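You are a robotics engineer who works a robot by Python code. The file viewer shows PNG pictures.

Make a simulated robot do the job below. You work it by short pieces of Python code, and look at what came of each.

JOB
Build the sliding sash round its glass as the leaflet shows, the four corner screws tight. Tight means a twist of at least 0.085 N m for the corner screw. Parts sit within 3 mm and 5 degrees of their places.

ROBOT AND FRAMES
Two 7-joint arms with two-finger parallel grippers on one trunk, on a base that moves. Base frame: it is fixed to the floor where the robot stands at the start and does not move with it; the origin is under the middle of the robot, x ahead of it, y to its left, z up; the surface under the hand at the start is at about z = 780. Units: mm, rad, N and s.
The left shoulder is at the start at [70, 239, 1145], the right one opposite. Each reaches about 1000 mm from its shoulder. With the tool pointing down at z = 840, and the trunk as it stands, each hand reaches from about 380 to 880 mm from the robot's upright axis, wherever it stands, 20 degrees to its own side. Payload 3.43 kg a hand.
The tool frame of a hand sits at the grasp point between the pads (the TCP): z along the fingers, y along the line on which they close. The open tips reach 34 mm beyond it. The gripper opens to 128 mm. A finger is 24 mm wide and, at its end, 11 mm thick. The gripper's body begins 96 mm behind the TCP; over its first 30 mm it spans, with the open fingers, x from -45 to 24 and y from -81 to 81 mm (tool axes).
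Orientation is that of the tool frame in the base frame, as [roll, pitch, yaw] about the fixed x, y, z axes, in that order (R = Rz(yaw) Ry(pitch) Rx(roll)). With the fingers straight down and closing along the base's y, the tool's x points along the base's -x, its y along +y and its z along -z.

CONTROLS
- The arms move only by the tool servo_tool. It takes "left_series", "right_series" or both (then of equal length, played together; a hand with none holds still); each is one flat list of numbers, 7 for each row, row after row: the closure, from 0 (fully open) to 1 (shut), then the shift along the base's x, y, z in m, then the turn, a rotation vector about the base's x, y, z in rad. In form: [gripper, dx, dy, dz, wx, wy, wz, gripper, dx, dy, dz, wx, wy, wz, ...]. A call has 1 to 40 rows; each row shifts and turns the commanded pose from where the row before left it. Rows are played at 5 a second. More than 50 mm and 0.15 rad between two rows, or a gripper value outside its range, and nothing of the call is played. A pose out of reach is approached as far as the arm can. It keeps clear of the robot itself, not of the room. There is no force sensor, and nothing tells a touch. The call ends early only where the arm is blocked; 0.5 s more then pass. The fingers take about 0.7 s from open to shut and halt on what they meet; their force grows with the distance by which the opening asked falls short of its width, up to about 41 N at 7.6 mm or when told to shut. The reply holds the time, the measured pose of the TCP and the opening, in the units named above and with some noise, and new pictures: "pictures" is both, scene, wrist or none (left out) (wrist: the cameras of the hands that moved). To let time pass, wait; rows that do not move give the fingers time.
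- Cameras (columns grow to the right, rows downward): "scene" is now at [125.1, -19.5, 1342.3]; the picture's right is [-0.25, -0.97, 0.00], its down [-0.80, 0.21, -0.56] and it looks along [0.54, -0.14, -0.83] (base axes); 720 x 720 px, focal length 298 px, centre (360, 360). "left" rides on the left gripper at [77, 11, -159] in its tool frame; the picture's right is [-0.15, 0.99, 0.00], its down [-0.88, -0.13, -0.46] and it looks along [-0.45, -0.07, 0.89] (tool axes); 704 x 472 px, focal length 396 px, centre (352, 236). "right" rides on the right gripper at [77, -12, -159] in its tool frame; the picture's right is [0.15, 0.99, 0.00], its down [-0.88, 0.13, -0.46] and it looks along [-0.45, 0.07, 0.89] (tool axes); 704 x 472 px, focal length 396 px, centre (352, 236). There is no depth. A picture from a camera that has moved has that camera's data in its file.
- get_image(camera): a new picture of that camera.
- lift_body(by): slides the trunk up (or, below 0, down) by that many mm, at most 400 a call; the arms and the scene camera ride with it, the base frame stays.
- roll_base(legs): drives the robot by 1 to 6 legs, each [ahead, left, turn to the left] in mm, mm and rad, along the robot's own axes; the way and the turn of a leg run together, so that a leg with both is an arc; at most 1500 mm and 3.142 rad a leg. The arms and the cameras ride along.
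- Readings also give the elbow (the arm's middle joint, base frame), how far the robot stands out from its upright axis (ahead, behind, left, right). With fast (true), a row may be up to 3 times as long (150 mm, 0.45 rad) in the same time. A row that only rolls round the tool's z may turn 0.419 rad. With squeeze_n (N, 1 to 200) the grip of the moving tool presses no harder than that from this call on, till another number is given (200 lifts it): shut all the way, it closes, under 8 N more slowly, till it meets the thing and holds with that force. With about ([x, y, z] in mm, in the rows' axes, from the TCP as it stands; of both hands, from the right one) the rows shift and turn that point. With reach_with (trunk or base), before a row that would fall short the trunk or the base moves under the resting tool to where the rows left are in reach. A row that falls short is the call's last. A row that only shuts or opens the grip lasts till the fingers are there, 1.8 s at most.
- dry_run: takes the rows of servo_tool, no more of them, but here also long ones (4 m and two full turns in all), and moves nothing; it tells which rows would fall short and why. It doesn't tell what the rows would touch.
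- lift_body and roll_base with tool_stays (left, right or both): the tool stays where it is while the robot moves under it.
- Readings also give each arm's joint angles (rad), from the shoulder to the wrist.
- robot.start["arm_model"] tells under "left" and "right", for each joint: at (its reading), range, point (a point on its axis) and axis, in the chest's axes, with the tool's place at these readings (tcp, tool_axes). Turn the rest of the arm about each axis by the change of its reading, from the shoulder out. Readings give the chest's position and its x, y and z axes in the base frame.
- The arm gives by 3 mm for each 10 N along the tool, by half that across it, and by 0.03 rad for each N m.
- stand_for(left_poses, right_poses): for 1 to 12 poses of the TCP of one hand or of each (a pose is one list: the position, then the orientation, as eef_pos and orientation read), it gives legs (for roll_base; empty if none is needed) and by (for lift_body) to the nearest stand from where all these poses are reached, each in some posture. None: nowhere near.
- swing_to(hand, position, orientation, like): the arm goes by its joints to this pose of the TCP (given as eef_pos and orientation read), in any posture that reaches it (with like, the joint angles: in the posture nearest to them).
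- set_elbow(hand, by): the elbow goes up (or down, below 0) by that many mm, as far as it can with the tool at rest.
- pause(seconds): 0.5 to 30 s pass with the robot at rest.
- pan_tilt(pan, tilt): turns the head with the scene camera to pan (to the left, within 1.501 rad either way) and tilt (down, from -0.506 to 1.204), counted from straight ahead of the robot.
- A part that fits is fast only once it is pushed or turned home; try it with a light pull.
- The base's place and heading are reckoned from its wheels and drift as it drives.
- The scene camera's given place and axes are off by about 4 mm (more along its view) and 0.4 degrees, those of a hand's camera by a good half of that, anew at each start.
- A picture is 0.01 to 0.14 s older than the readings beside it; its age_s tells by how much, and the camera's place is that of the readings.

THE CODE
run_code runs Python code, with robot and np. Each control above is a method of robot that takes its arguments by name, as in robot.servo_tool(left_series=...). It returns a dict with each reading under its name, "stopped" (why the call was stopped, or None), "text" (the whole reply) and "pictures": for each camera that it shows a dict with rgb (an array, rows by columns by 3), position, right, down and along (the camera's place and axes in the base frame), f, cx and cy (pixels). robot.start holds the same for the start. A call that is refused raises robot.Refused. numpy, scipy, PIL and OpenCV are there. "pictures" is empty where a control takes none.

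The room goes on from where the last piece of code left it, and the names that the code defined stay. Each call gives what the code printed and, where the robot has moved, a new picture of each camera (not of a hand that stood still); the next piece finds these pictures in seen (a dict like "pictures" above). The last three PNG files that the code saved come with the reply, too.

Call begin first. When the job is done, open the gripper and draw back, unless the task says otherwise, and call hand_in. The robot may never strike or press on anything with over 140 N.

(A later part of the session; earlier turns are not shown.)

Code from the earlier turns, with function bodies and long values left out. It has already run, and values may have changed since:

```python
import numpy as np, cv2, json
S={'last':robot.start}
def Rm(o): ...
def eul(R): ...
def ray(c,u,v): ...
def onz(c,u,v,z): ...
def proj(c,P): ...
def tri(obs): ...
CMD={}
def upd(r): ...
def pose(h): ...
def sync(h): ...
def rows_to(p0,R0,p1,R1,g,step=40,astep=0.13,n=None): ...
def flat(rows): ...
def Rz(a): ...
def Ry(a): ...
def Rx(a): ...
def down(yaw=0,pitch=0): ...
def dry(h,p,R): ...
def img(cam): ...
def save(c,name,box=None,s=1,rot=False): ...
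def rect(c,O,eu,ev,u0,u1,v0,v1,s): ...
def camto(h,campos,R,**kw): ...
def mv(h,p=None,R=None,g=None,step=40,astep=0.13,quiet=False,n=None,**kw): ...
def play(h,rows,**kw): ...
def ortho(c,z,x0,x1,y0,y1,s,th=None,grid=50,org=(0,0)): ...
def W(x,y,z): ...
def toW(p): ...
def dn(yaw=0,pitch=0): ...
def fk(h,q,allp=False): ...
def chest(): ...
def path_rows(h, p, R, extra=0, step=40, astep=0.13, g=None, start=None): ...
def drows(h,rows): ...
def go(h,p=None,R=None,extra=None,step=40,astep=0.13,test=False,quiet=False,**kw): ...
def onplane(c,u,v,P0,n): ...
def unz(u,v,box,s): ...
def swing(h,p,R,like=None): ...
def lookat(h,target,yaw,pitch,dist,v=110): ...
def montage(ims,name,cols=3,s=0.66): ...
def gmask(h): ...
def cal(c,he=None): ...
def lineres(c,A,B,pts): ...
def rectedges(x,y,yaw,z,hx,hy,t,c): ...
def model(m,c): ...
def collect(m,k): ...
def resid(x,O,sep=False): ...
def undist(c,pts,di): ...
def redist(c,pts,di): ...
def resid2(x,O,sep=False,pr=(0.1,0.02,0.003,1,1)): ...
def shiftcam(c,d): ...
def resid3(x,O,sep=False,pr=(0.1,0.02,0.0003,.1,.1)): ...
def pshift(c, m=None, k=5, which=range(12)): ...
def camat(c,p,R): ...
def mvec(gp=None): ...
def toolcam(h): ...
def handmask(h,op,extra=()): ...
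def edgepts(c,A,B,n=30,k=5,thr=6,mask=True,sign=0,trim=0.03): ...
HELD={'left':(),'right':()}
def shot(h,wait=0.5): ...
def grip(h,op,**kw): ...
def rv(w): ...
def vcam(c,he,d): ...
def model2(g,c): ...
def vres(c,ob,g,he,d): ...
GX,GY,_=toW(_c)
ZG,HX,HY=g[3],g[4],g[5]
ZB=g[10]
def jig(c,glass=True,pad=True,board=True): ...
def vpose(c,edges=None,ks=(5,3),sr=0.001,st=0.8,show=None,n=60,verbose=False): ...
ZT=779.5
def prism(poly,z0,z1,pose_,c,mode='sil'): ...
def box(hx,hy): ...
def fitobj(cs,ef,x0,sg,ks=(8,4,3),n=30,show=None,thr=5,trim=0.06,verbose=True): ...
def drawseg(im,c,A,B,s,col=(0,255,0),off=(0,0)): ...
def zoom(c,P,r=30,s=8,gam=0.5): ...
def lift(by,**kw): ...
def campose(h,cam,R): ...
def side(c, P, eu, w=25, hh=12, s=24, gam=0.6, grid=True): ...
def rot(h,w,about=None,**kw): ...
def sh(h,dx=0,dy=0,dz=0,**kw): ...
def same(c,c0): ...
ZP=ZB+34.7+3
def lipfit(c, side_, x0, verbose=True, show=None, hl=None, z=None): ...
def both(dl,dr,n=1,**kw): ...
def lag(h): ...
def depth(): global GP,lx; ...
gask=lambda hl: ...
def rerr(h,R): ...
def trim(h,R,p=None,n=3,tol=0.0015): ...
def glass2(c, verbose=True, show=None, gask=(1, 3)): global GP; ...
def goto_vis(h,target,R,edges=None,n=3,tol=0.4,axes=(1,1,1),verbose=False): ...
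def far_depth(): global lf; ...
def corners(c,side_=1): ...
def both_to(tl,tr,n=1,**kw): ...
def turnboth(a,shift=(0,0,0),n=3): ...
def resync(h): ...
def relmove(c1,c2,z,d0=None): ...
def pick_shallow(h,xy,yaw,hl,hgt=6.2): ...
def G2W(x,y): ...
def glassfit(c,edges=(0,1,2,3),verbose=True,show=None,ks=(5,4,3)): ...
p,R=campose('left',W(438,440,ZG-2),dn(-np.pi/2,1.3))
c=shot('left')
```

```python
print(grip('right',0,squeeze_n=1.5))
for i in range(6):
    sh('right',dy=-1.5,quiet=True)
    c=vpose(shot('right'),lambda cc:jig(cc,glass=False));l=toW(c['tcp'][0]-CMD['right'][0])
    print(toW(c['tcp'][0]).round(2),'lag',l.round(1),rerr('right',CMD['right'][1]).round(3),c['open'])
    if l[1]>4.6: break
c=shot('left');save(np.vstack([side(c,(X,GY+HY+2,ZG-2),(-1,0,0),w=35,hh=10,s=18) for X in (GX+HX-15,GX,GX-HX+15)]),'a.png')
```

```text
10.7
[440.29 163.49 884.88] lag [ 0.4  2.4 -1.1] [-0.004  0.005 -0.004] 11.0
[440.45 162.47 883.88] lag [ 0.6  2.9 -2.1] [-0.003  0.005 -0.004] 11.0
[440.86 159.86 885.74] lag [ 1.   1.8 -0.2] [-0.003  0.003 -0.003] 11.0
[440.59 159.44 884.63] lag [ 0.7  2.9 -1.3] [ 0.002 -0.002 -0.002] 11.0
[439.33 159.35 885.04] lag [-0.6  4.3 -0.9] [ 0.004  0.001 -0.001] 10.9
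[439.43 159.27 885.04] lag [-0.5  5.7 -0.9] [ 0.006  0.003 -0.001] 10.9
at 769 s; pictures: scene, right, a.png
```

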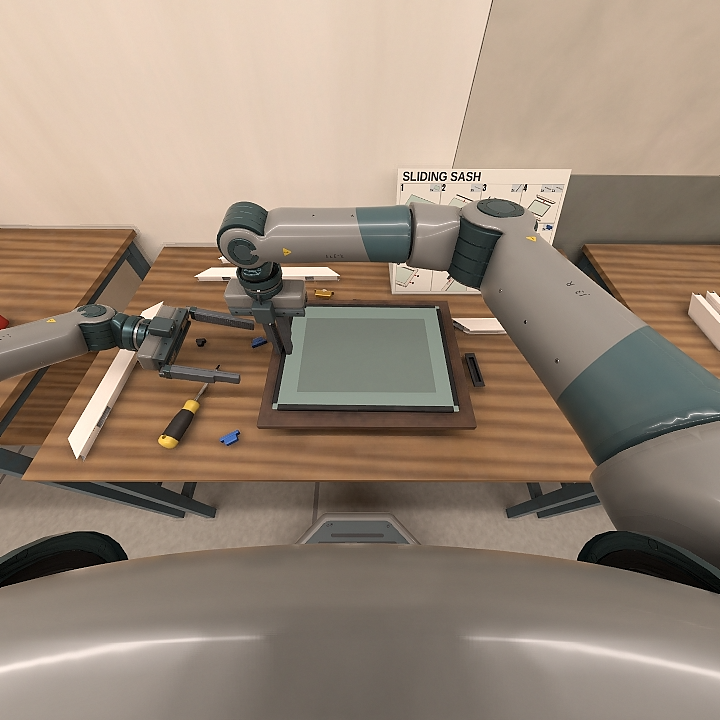

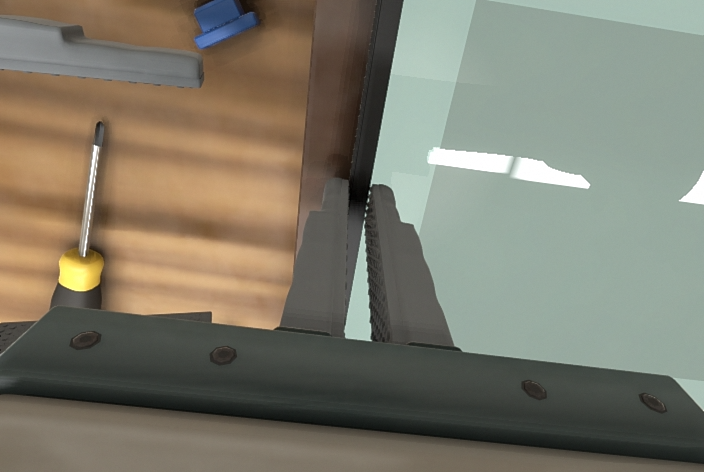

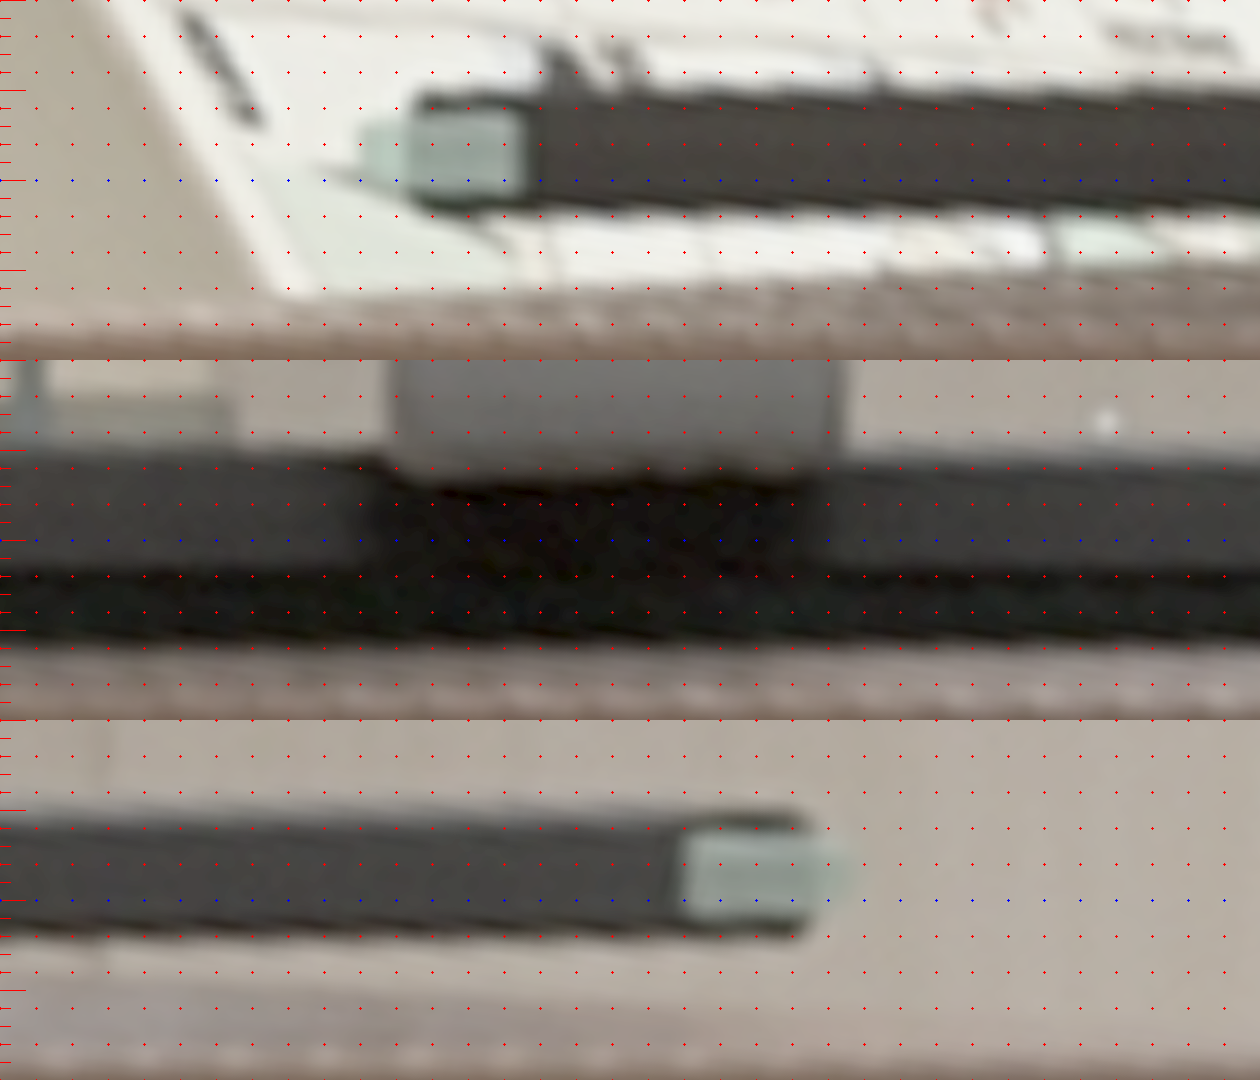

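```python
sh('right',dy=2.5,quiet=True)
grip('right',20,squeeze_n=200);HELD['right']=();sh('right',dz=60,step=15,quiet=True)
go('right',W(GX,GY-HY-25,940),dn(-np.pi/2),quiet=True,extra=0);grip('right',128)
p,R=campose('left',W(438,500,950),dn(-np.pi/2,1.3));go('left',p,R,extra=0,quiet=True)
go('left',W(430,400,980),dn(-np.pi/2-0.4,0.0),extra=0,quiet=True)
go('left',W(GX,GY+HY+25,940),dn(np.pi/2),extra=None,quiet=True);print(S['last']['left_joint angles'])
cl=vpose(shot('left'),lambda cc:jig(cc,glass=False),verbose=1);ll=lipfit(cl,2,[170.5,0,-0.008])
cr=vpose(shot('right'),lambda cc:jig(cc,glass=False),verbose=1);lr=lipfit(cr,0,[168.5,-1,-0.008])
save(np.hstack([ortho(cl,ZG+0.5,X-20,X+20,GY+HY-25,GY+HY+15,12,grid=5) for X in (GX+HX-5,GX-HX+5)]),'a.png')
```

```text
[1.485, 0.75, -1.468, 2.122, -1.6, 1.644, -0.201]
vis tcp [435.96 185.59 941.59] cmd [438.5 186.7 940. ] d [-0.28 -0.12  0.09] [-0.4  0.5  1.2] 
fit [171.1017  -1.9304  -0.0093] +- [0.067 0.06  0.001] res 0.41 [(0, 0, 40), (0, 1, 40), (0, 2, 40)]
vis tcp [ 437.26 -218.72  939.74] cmd [ 438.5 -220.4  940. ] d [-0.54  0.9  -0.96] [-0.4 -0.2 -0.3] 
fit [168.5311  -1.5829  -0.0114] +- [0.066 0.055 0.001] res 0.27 [(0, 0, 40), (0, 1, 40), (0, 2, 40)]
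at 785 s; pictures: scene, right, left, a.png
```

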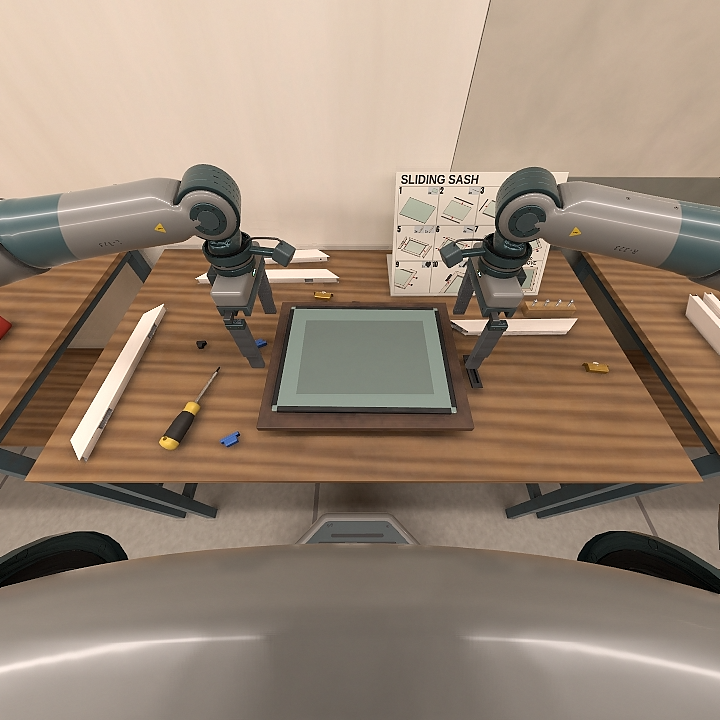

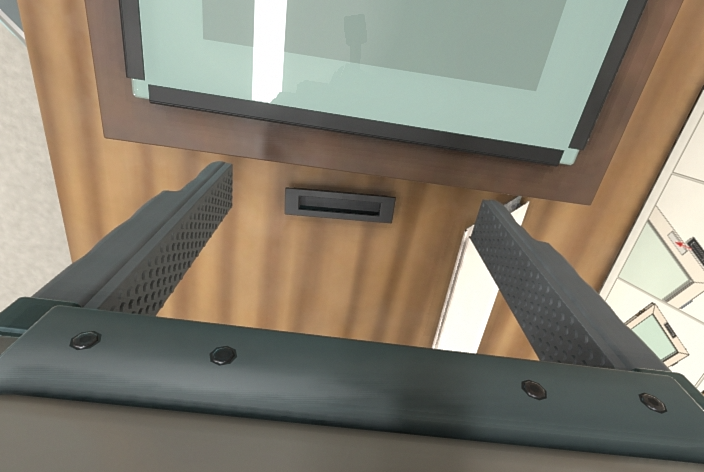

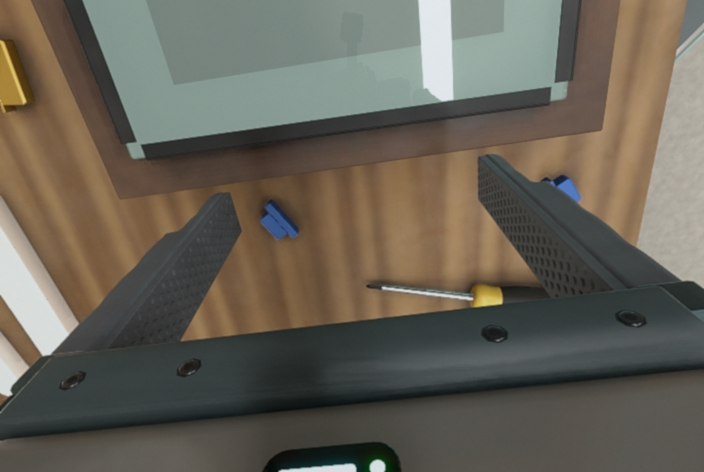

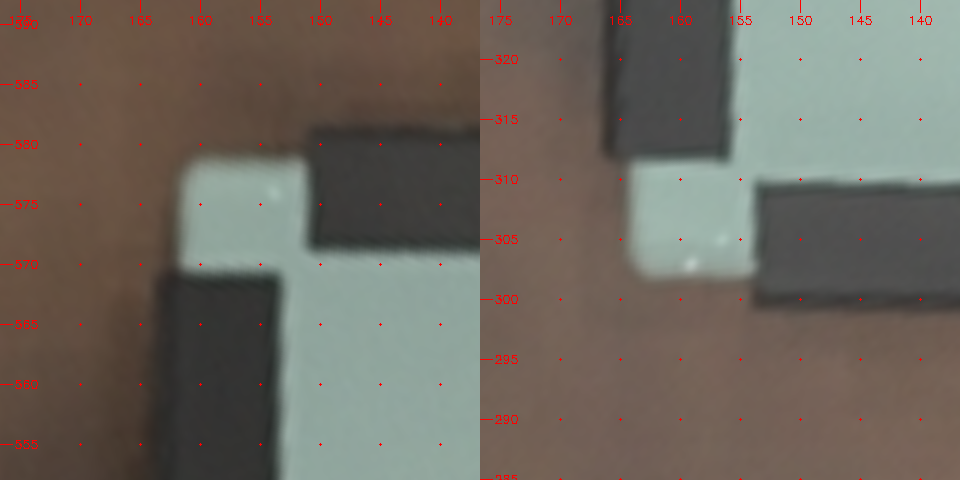

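```python
go('left',W(GX+3,GY+200,ZP+1),dn(np.pi/2-0.008),step=12,quiet=True);go('right',W(GX-1,GY-198,ZP+1),dn(-np.pi/2-0.008),step=12,quiet=True)
for dl,dr in [(-5,5),(-3,3),(-3,3),(-3,3),(-2,2)]:
    both((0,dl,0),(0,dr,0))
    cl=vpose(shot('left'),lambda cc:jig(cc,glass=False));ll=lipfit(cl,2,ll,verbose=False)
    cr=vpose(shot('right',0),lambda cc:jig(cc,glass=False));lr=lipfit(cr,0,lr,verbose=False)
    print(ll.round(3),lr.round(3),(ll[0]+lr[0]).round(2),lag('left'),lag('right'),rerr('left',CMD['left'][1]).round(3),rerr('right',CMD['right'][1]).round(3))
both((0,18,0),(0,-18,0),n=5);both((0,0,60),(0,0,60),n=3)
```

```text
[171.117  -1.897  -0.009] [168.539  -1.561  -0.011] 339.66 [-3.1  0.9  2. ] [ 0.5  0.3 -1.6] [ 0.001 -0.002  0.003] [-0.002  0.004 -0.006]
[171.132  -1.896  -0.009] [168.519  -1.567  -0.012] 339.65 [-2.6  2.   1.7] [ 0.5 -2.2 -1.5] [ 0.007 -0.002  0.001] [-0.009  0.004 -0.004]
[171.132  -1.903  -0.009] [168.514  -1.585  -0.012] 339.65 [-2.6  4.5  1.8] [-0.5 -3.7 -1.7] [ 0.015  0.    -0.   ] [-0.016  0.003 -0.005]
[171.114  -1.934  -0.009] [168.502  -1.569  -0.012] 339.62 [-2.1  7.9  1.3] [-0.5 -6.4 -1.6] [0.026 0.    0.002] [-0.026  0.003 -0.005]
[171.105  -1.911  -0.009] [168.497  -1.578  -0.012] 339.6 [-2.   9.7  1.3] [-0.6 -8.9 -1.1] [ 0.033 -0.001 -0.001] [-0.03   0.003 -0.003]
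at 797 s; pictures: scene
```

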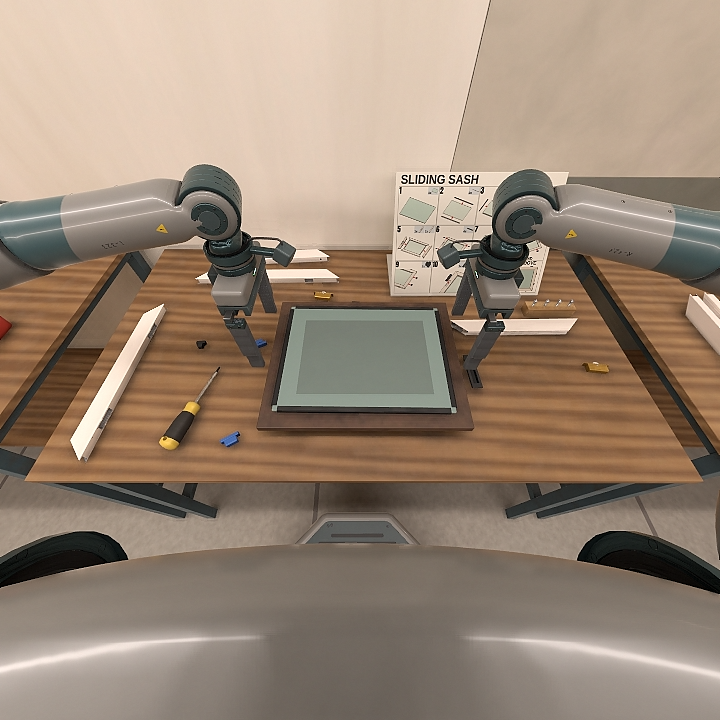

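```python
go('right',W(430,-400,980),dn(-np.pi/2),quiet=True)
cs=[]
for X in (330,450,610):
    go('left',W(X,553,900 if X>400 else 890),dn(np.pi),quiet=True);cs.append(shot('left'))
def trap(L,w=40): return [(-L/2,-w/2),(L/2,-w/2),(L/2-w,w/2),(-L/2+w,w/2)]   # outer edge at -y, mouth at +y
def railef(L=None,z0=None):
    z0=ZT if z0 is None else z0
    def ef(x,c):
        return [None if e[2] else e for e in prism(trap(x[3] if L is None else L,x[4] if L is None else 40),z0,z0+18,x,c,mode='top')]
    return ef
rL=fitobj(cs,railef(),[433,552,0,420,40],[10,10,.05,10,2],ks=(14,6,3),show='a.png')
```

```text
fit [431.5622 548.6956  -0.0106 420.7013  40.2141] +- [4.475 0.077 0.001 8.945 0.121] res 0.24 [(0, 0, 14), (0, 2, 14), (0, 3, 30), (1, 0, 17), (1, 2, 22), (2, 0, 11), (2, 2, 10)]
at 807 s; pictures: scene, right, left
```

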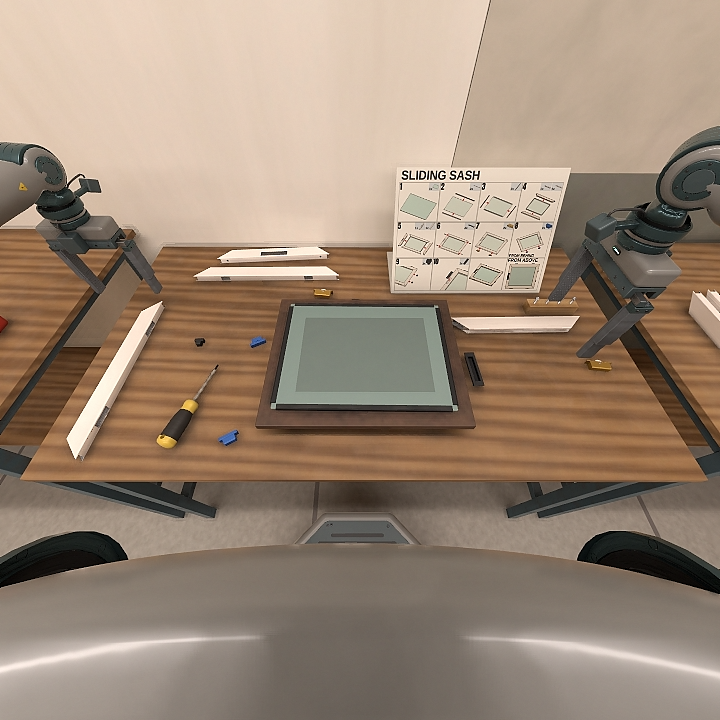

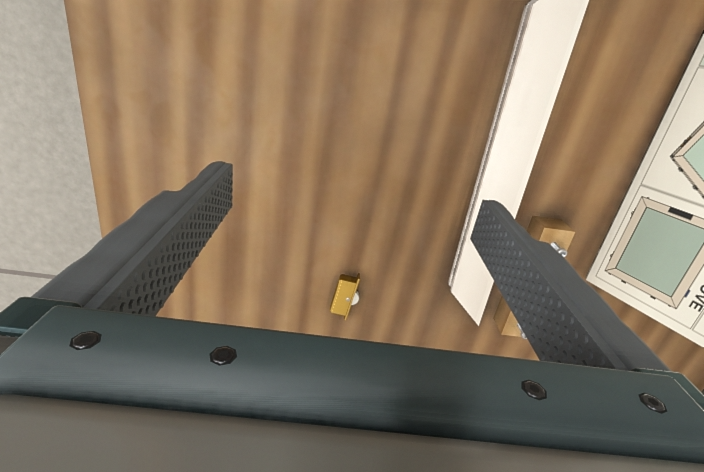

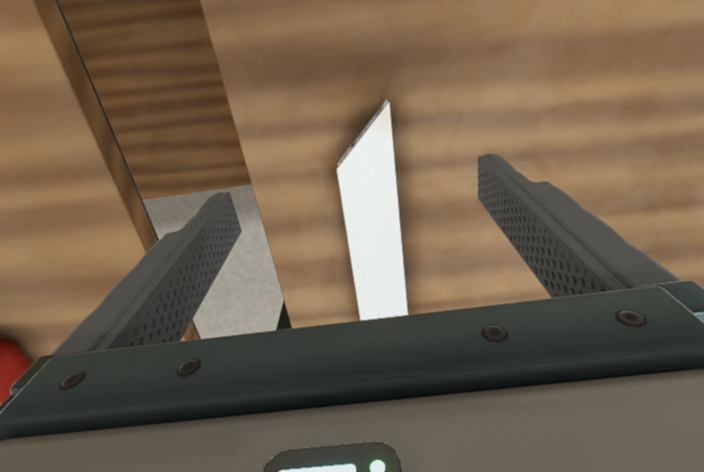

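```python
go('left',W(545,553,900),dn(np.pi),quiet=True);cs.append(shot('left'))
rL=fitobj(cs,railef(),rL,[10,10,.05,10,2],ks=(8,5,3),show='a.png')
def pick_bar(h,x,L,yaw,hgt=13.9,sq=25,op=56):
    xy=np.array(x[:2]);R=dn(yaw);grip(h,op,squeeze_n=200);HELD[h]=()
    go(h,W(*xy,ZT+34.7+60),R,quiet=True,extra=0);go(h,W(*xy,ZT+34.7+32),R,quiet=True,step=15,extra=0)
    c=shot(h);x2=fitobj([c],railef(L),x[:3],[4,4,.02],ks=(10,4,3),verbose=False)
    off=(Rz(-yaw)@np.r_[x2[:2]-xy,0])[1];print('lateral',off.round(2),'dyaw',(x2[2]-x[2]).round(4))
    assert abs(off)<4
    e=toW(pose(h)[0]-CMD[h][0]);base=np.r_[xy-e[:2]*0.7+(Rz(yaw)@[0,off*0.7,0])[:2],ZT+34.7]
    # height from the rail's own top face: record the hand on the table, then rise
    mv(h,W(*(base+[0,0,4])),step=10,quiet=True);c0=shot(h)
    for dz in (1,-1,-2.5,-4):
        mv(h,W(*(base+[0,0,dz])),quiet=True);c=shot(h);d=relmove(c0,c,ZT+6);c0=c;print(dz,toW(c['tcp'][0]).round(1),d[:3].round(2))
        if dz<0 and d[2]>-0.2: break
    def ztop(c):
        f=lambda y,cc:[None if e[2] else e for e in prism(trap(L,40.2),ZT,y[3],y,cc,mode='top')]
        y=fitobj([c],f,np.r_[x2[:3],ZT+18],[4,4,.02,3],ks=(5,3),n=120,verbose=False);return c['tcp'][0][2]-y[3]
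    z0=ztop(c);z=hgt
    for i in range(6):
        mv(h,W(*(base+[0,0,z])),step=8,quiet=True);c=shot(h);hh=ztop(c)-z0;print(' up',round(z,2),hh.round(2),c['tcp'][0][2])
        if abs(hh-hgt)<0.3: break
        z+=np.clip((hgt-hh)*0.9,-2,2)
    assert abs(hh-hgt)<0.6
    op=grip(h,0,squeeze_n=sq);c=shot(h);Rp=pose(h)[1]
    print('open',op,'rot',rerr(h,R),'tcp',toW(c['tcp'][0]).round(1))
    HELD[h]=([[x,y,z] for x in (-150,150) for y in (-23,23) for z in (28,50)],)
    sh(h,dz=10,step=5,quiet=True);print('open',S['last'][h+'_opening'])
    return R.T@Rp,hh
RLEN=rL[3]
dR,hg=pick_bar('left',rL,RLEN,np.pi+rL[2])
```

```text
fit [431.1628 548.7005  -0.0112 419.72    40.2629] +- [0.139 0.053 0.001 0.243 0.101] res 0.18 [(0, 0, 14), (0, 2, 14), (0, 3, 30), (1, 0, 17), (1, 2, 22), (2, 0, 11), (2, 2, 10), (3, 0, 16), (3, 1, 23), (3, 2, 17)]
lateral 0.58 dyaw -0.0038
1 [430.2 550.  816.2] [-0.3   0.67 -3.08]
-1 [431.7 549.3 813.3] [ 0.28 -0.25 -1.61]
-2.5 [431.6 549.4 813.2] [-0.03  0.12 -0.09]
 up 13.9 15.5 829.8
 up 12.46 14.38 827.9
 up 12.02 13.38 827.3
 up 12.49 13.46 827.3
 up 12.88 14.43 828.3
 up 12.4 13.35 827.2
open 39.5 rot [0.0016 0.004  0.0022] tcp [431.6 547.8 828.4]
open 39.5
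at 826 s; pictures: scene, left
```

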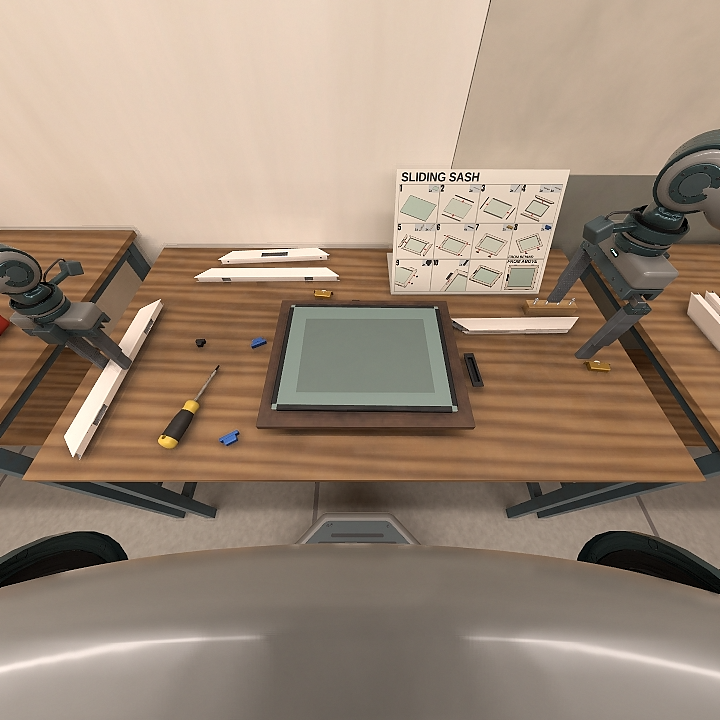

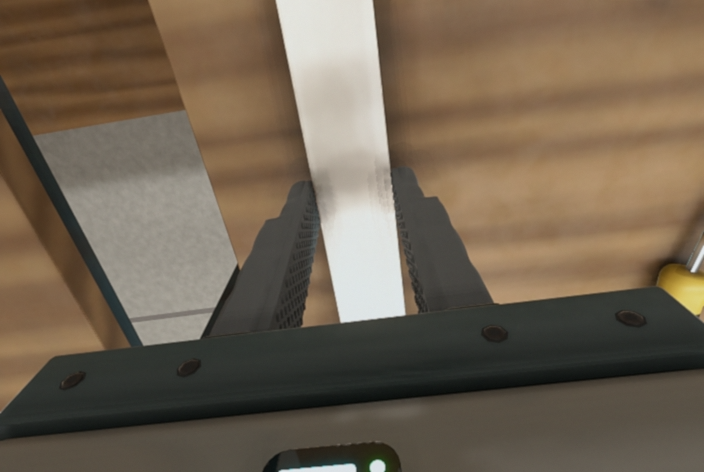

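```python
GP=np.array([GX+0.1,GY+1.3,-0.0102])
sh('left',dz=100,step=20,quiet=True)
go('left',W(420,380,935),dn(np.pi*0.75),step=25,astep=0.08,quiet=True,extra=0)
Rt=dn(np.pi/2+GP[2])@dR
go('left',W(*G2W(-170,0),935),Rt,step=25,astep=0.08,quiet=True,extra=0)
ZR=ZB+34.7+hg
go('left',W(*G2W(-168,0),ZR+5),Rt,step=10,extra=0);print(S['last']['left_opening'])
go('right',W(400,-420,980),dn(np.pi/2,0.4),quiet=True,extra=1)
p,R=campose('right',W(GX-HX,-440,920),dn(np.pi/2,1.3));go('right',p,R,quiet=True,extra=0)
p,R=campose('right',W(GX-HX-5,-370,ZG-2),dn(np.pi/2,1.3));go('right',p,R,step=20,extra=0)
c=shot('right');cs0=c;print(toW(c['position']))
save(side(c,(GX-HX-5,GY-170,ZG-2),(1,0,0),w=35,hh=16,s=18),'a.png')
```

```text
left W [268.5 -13.3 894.6] err [-2.1  0.6  2.1] [0.004 0.001 0.006] q [ 1.41  0.18 -1.57  2.34 -1.7   1.66  0.57] t 836.1
39.5
right W [ 279.4 -194.9  879.6] err [-1.8  0.5 -1. ] [0.006 0.008 0.   ] q [ 0.88  1.37 -1.59  2.22 -0.38  0.58  1.18] t 845.7
[ 292.8185 -369.6638  847.5356]
at 846 s; pictures: scene, right, left, a.png
```

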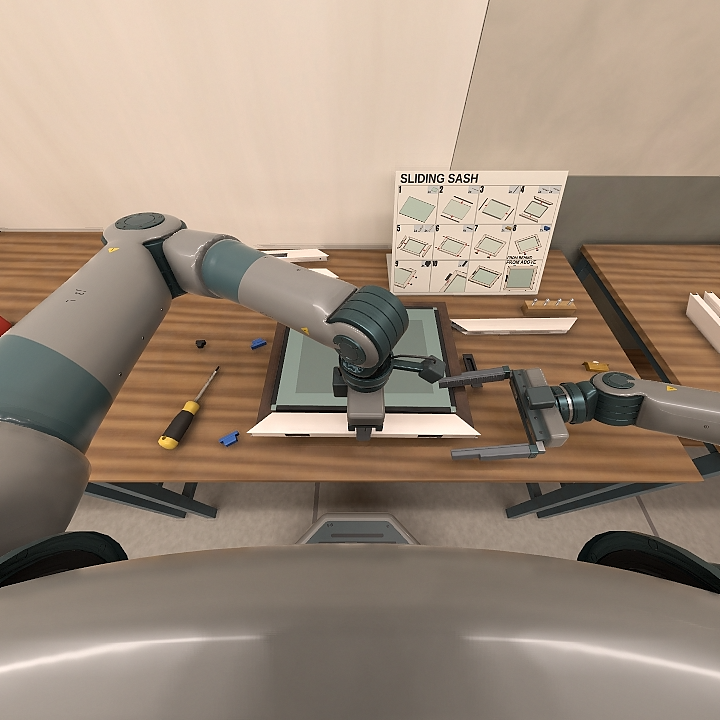

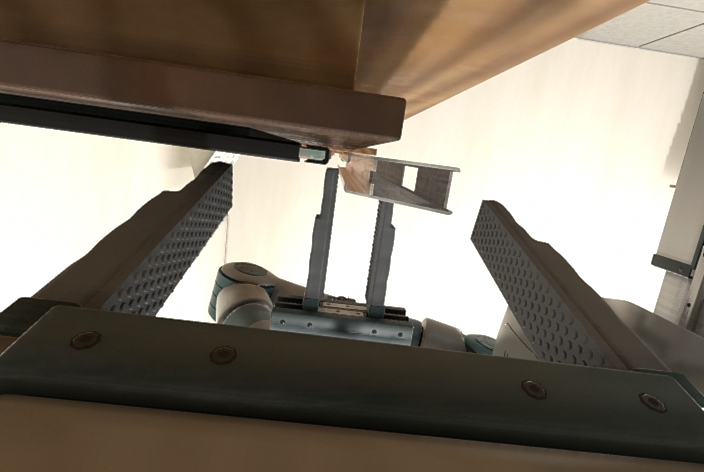

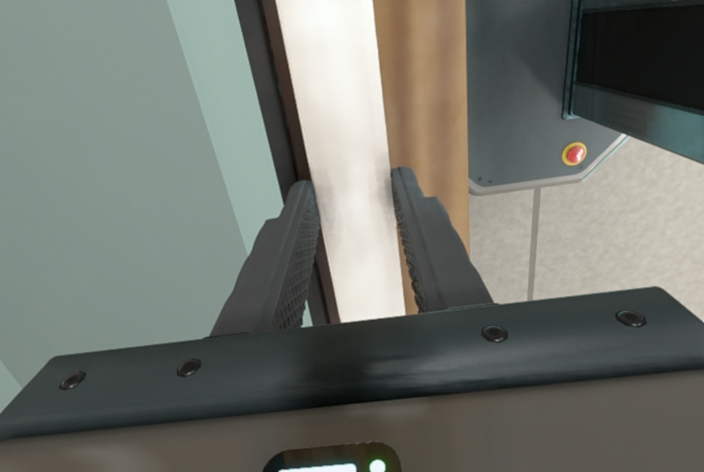

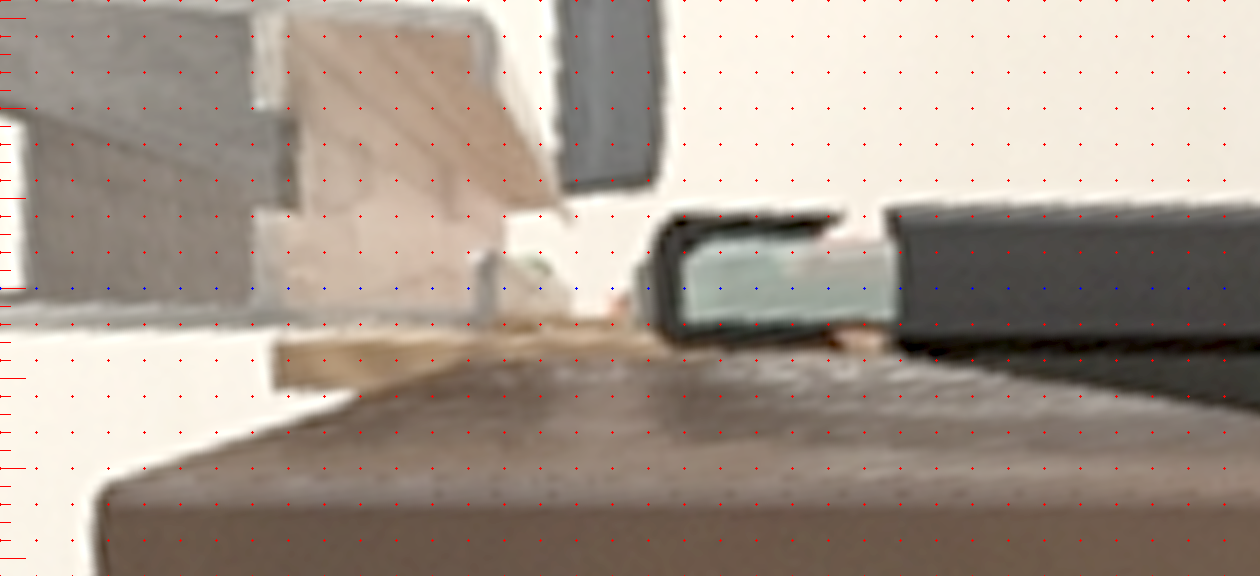

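```python
mv('left',CMD['left'][0]+W(5,-0.5,-6.3),rv(W(-0.002,0,-0.005))@CMD['left'][1],step=3)
c=shot('right');save(side(same(c,cs0),(GX-HX-5,GY-170,ZG-2),(1,0,0),w=35,hh=16,s=18),'a.png')
cl=vpose(shot('left'),lambda cc:jig(cc,glass=False),verbose=2)
```

```text
left at [262.  -79.8 887.9] err [-2.   0.4  1.7] [0.006 0.001 0.001] open 39.5 t 847.3
vis tcp [273.38 -14.35 887.9 ] cmd [275.6 -14.4 886.2] d [0. 0. 0.] [0. 0. 0.] []
at 848 s; pictures: scene, left, a.png
```

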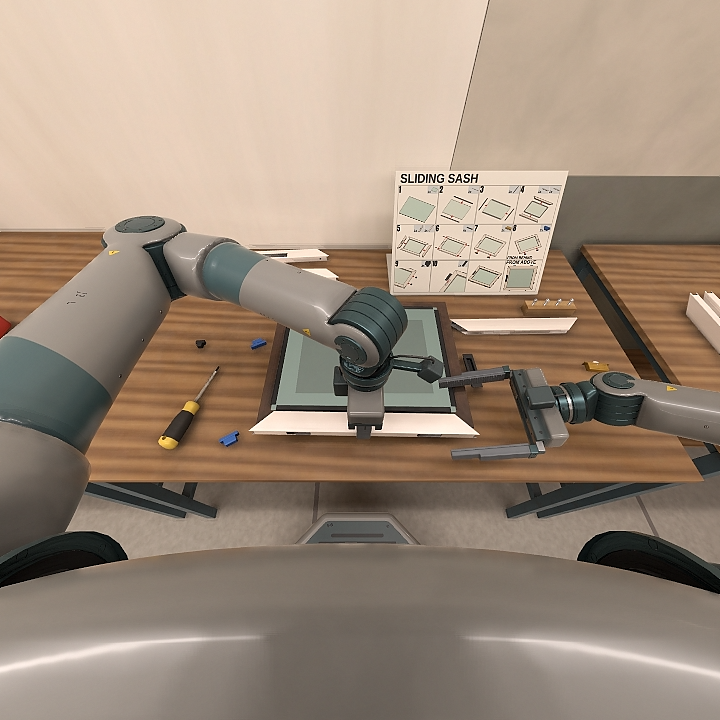

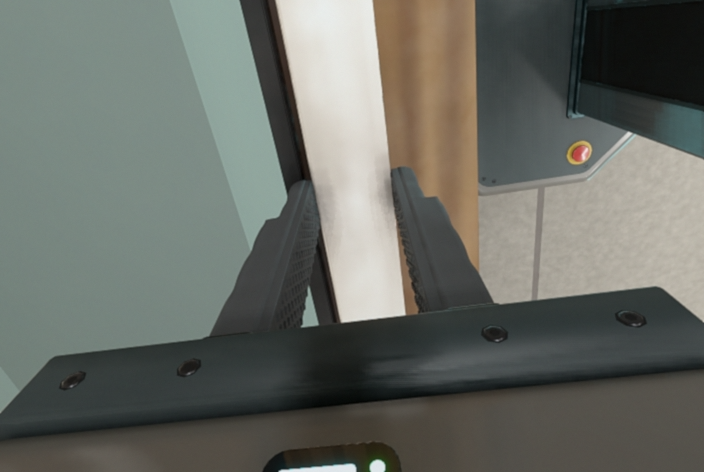

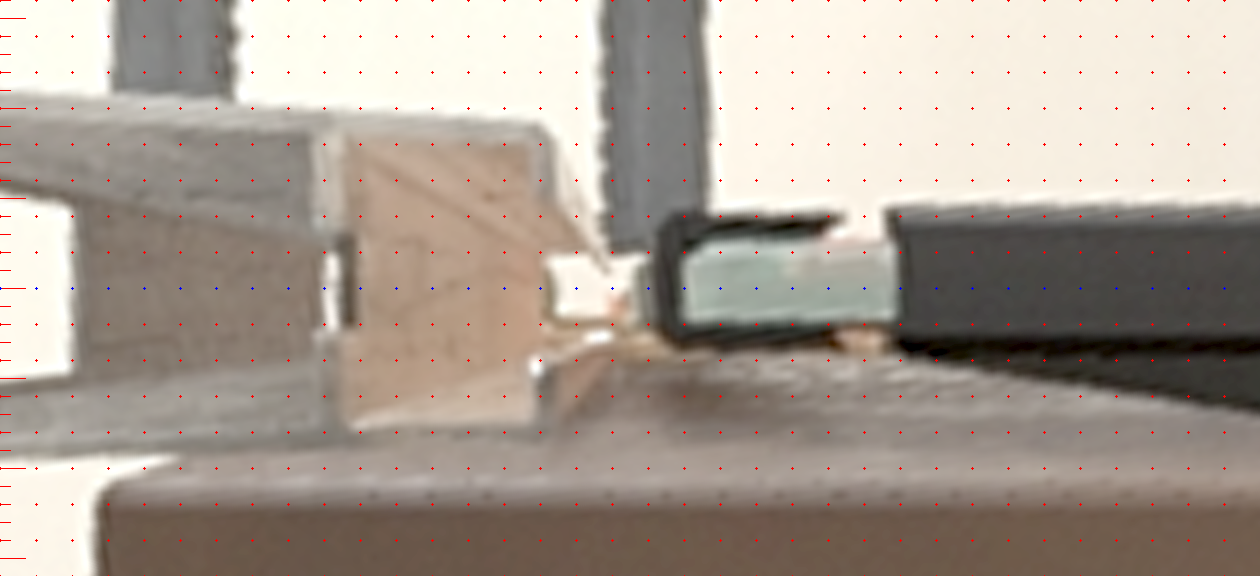

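```python
mv('left',CMD['left'][0]+W(3,0,0.4),rv(W(0,0,0.004))@CMD['left'][1],step=3)
ims=[]
for i in range(5):
    sh('left',dx=2.5,quiet=True);print(lag('left'),rerr('left',CMD['left'][1]).round(3))
    c=shot('right');ims.append(side(same(c,cs0),(GX-HX-3,GY-170,ZG-2),(1,0,0),w=25,hh=10,s=12))
    if lag('left')[0]<-5.5: break
montage(ims,'a.png',cols=2,s=1)
```

```text
left at [265.2 -79.3 887.6] err [-1.8  1.7  1. ] [0.005 0.004 0.006] open 39.5 t 849.3
[-2.   0.7  1.2] [0.006 0.004 0.005]
[-2.8 -0.1  0.7] [0.005 0.004 0.004]
[-2.5 -1.8  2.3] [0.007 0.006 0.006]
[-0.9 -0.8  0.8] [0.007 0.006 0.006]
[-1.8  0.1  1. ] [0.007 0.008 0.006]
at 855 s; pictures: scene, left, a.png
```

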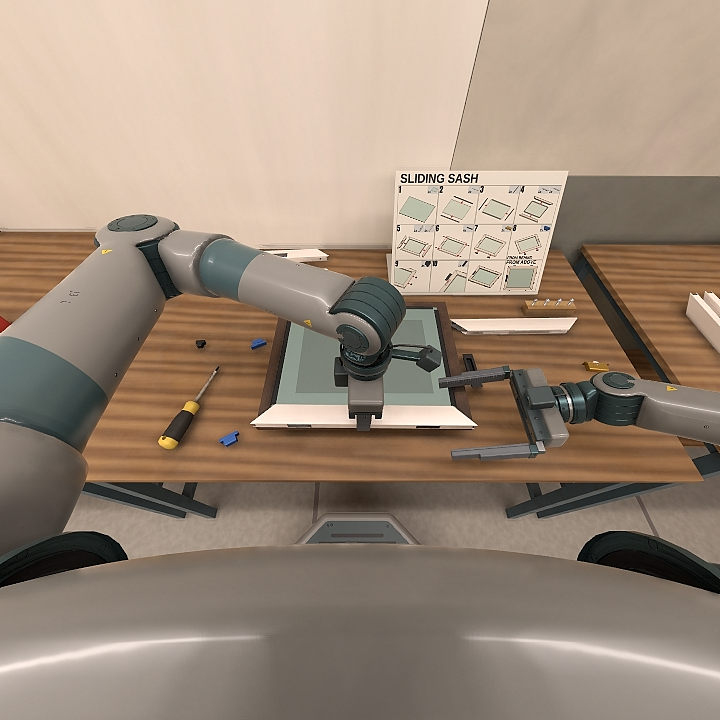

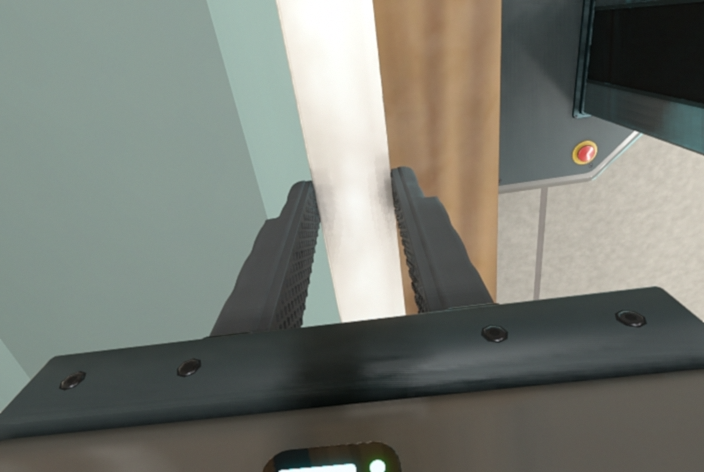

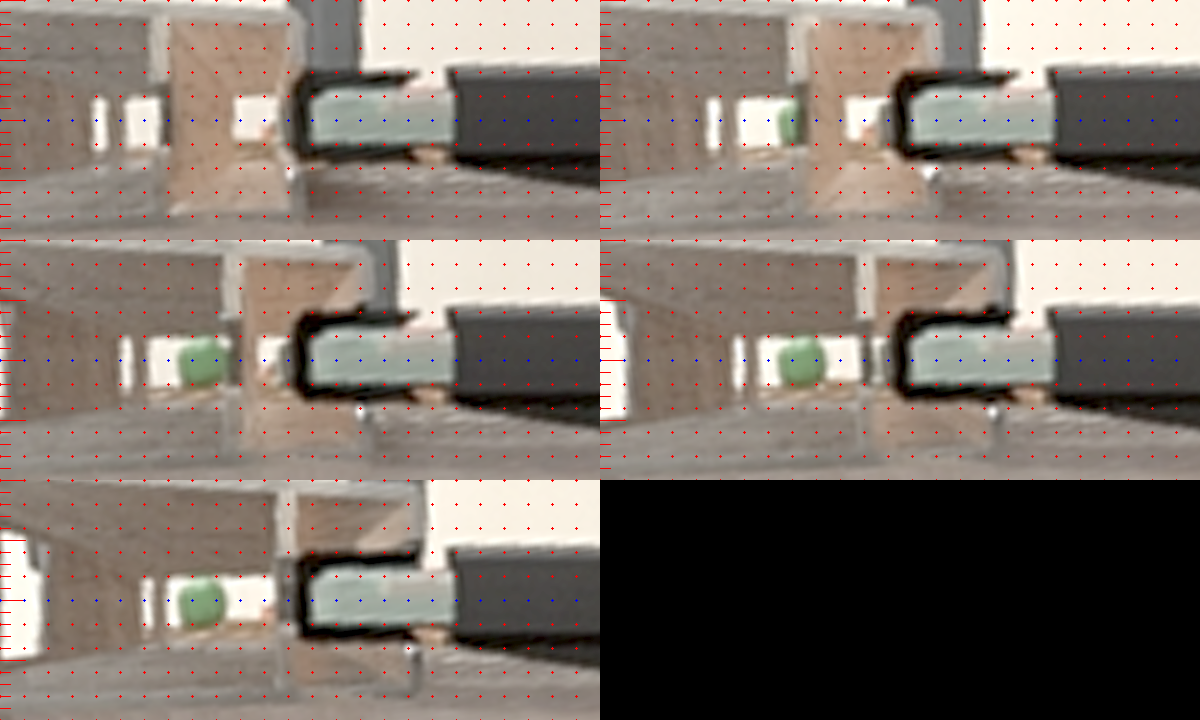

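```python
grip('left',50,squeeze_n=200);HELD['left']=();sh('left',dz=45,step=15,quiet=True)
p,R=campose('right',W(GX-HX,-470,950),dn(np.pi/2,1.3));go('right',p,R,quiet=True,extra=0)
go('right',W(430,-420,980),dn(np.pi/2+0.5,0.0),quiet=True,extra=0)
go('right',W(430,-420,980),dn(-np.pi/2,0.0),quiet=True)
go('left',W(350,GY,1000),dn(0),quiet=True,extra=0);grip('left',128)
def barpose(side_,d=0,s=0):
    # pose (x,y,yaw) of a rail/stile at home on side 0 right,1 far,2 left,3 near; outer edge at local -y
    n=np.array([(0,-1),(1,0),(0,1),(-1,0)][side_],float);t=np.array([-n[1],n[0]]);r=(190 if side_ in (0,2) else 150)+d
    return np.r_[G2W(*(n*r+t*s)),GP[2]+np.arctan2(n[1],n[0])+np.pi/2]
def barrel(x,side_):
    n=np.array([(0,-1),(1,0),(0,1),(-1,0)][side_],float);t=np.array([-n[1],n[0]]);h=barpose(side_)
    d=Rz(-GP[2])[:2,:2]@(x[:2]-h[:2]);return np.array([d@n,d@t,x[2]-h[2]])
def pad_only(cc): 
    E=jig(cc,glass=False);return E
def gaskets_ef(sides):
    def ef(x,cc):
        E=rectedges(x[0],x[1],x[2],ZG+1.9,129.9,169.8,0,cc);out=[]
        for i in sides:
            A,B,_=E[i];u=(B-A)/np.linalg.norm(B-A);out.append((A+u*3,B-u*3))
        return out
    return ef
c=vpose(shot('left'),lambda cc:jig(cc,glass=False)[:11],verbose=2)
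x=fitobj([c],gaskets_ef((0,2)),GP,[.1,3,.01],ks=(5,3));print(x-[GX,GY,0])
b=fitobj([c],railef(420,ZB),barpose(3),[5,5,.02],ks=(8,4,3),show='a.png');print(barrel(b,3))
```

```text
vis tcp [ 348.17  -17.18 1001.91] cmd [ 350.   -16.9 1000. ] d [-0.    0.47 -0.79] [ 0.9 -0.5 -0.5] [(4, 24, -0.06), (6, 15, -0.03), (8, 24, 0.04), (10, 27, -0.03)]
fit [438.5877 -15.5691  -0.0098] +- [0.1   0.443 0.005] res 0.15 [(0, 0, 9), (0, 1, 10)]
[ 0.1     1.3035 -0.0098]
fit [288.6604 -15.0368   4.7031] +- [0.061 0.186 0.001] res 0.3 [(0, 0, 22), (0, 1, 30), (0, 2, 30), (0, 3, 20)]
[-0.0751  0.9935  0.0009]
at 870 s; pictures: scene, right, left, a.png
```

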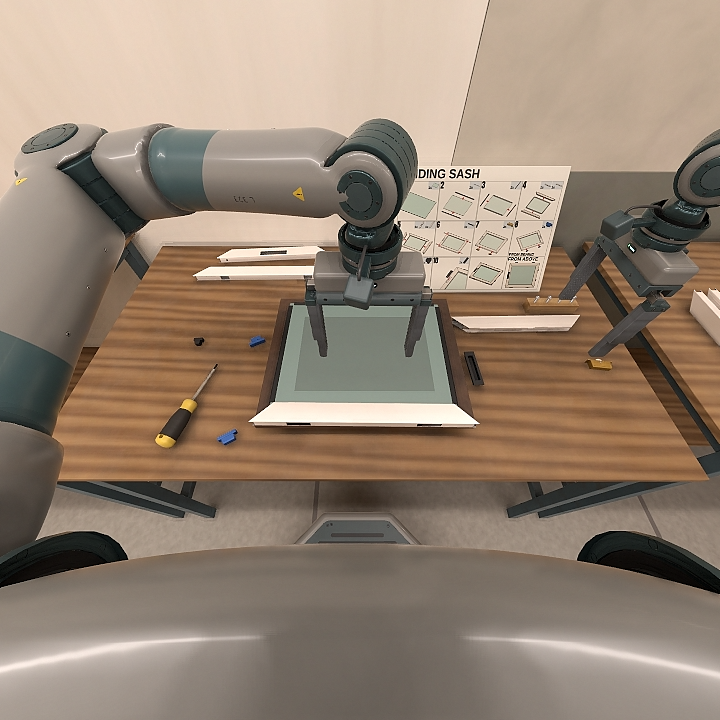

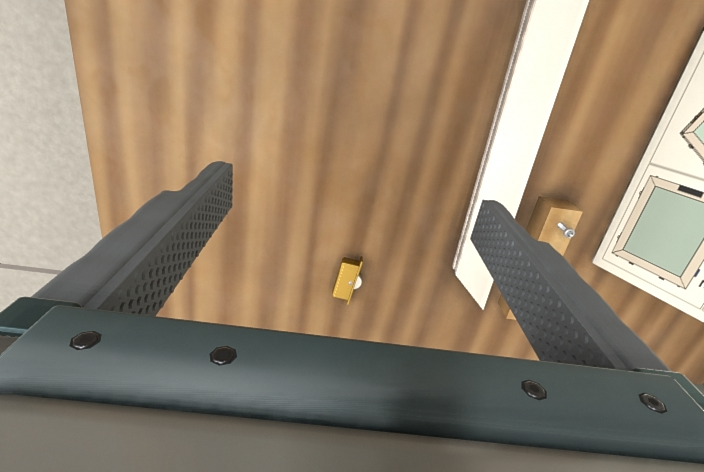

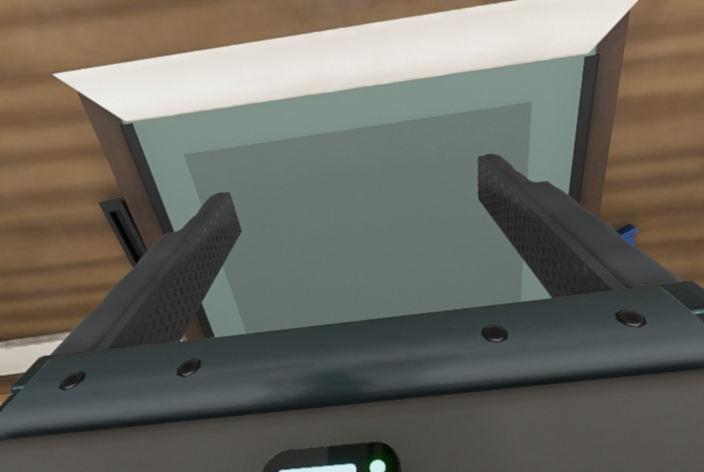

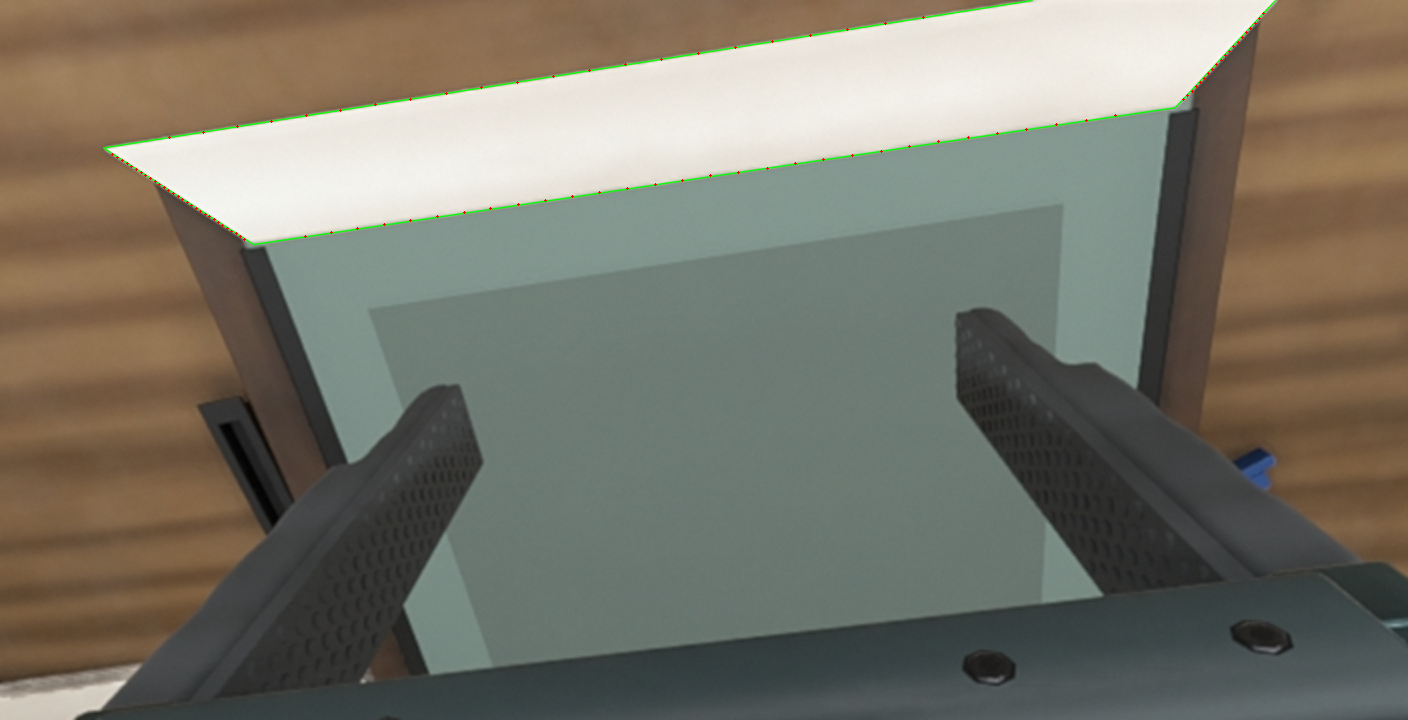

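```python
go('left',W(330,120,930),dn(np.pi-0.1,0.0),quiet=True,extra=0);ca=shot('left')
go('left',W(300,330,900),dn(np.pi+0.7,0.25),quiet=True,extra=0);cb=shot('left')
montage([ca,cb],'a.png',cols=1,s=1.5)
```

```text
at 878 s; pictures: scene, left, a.png
```

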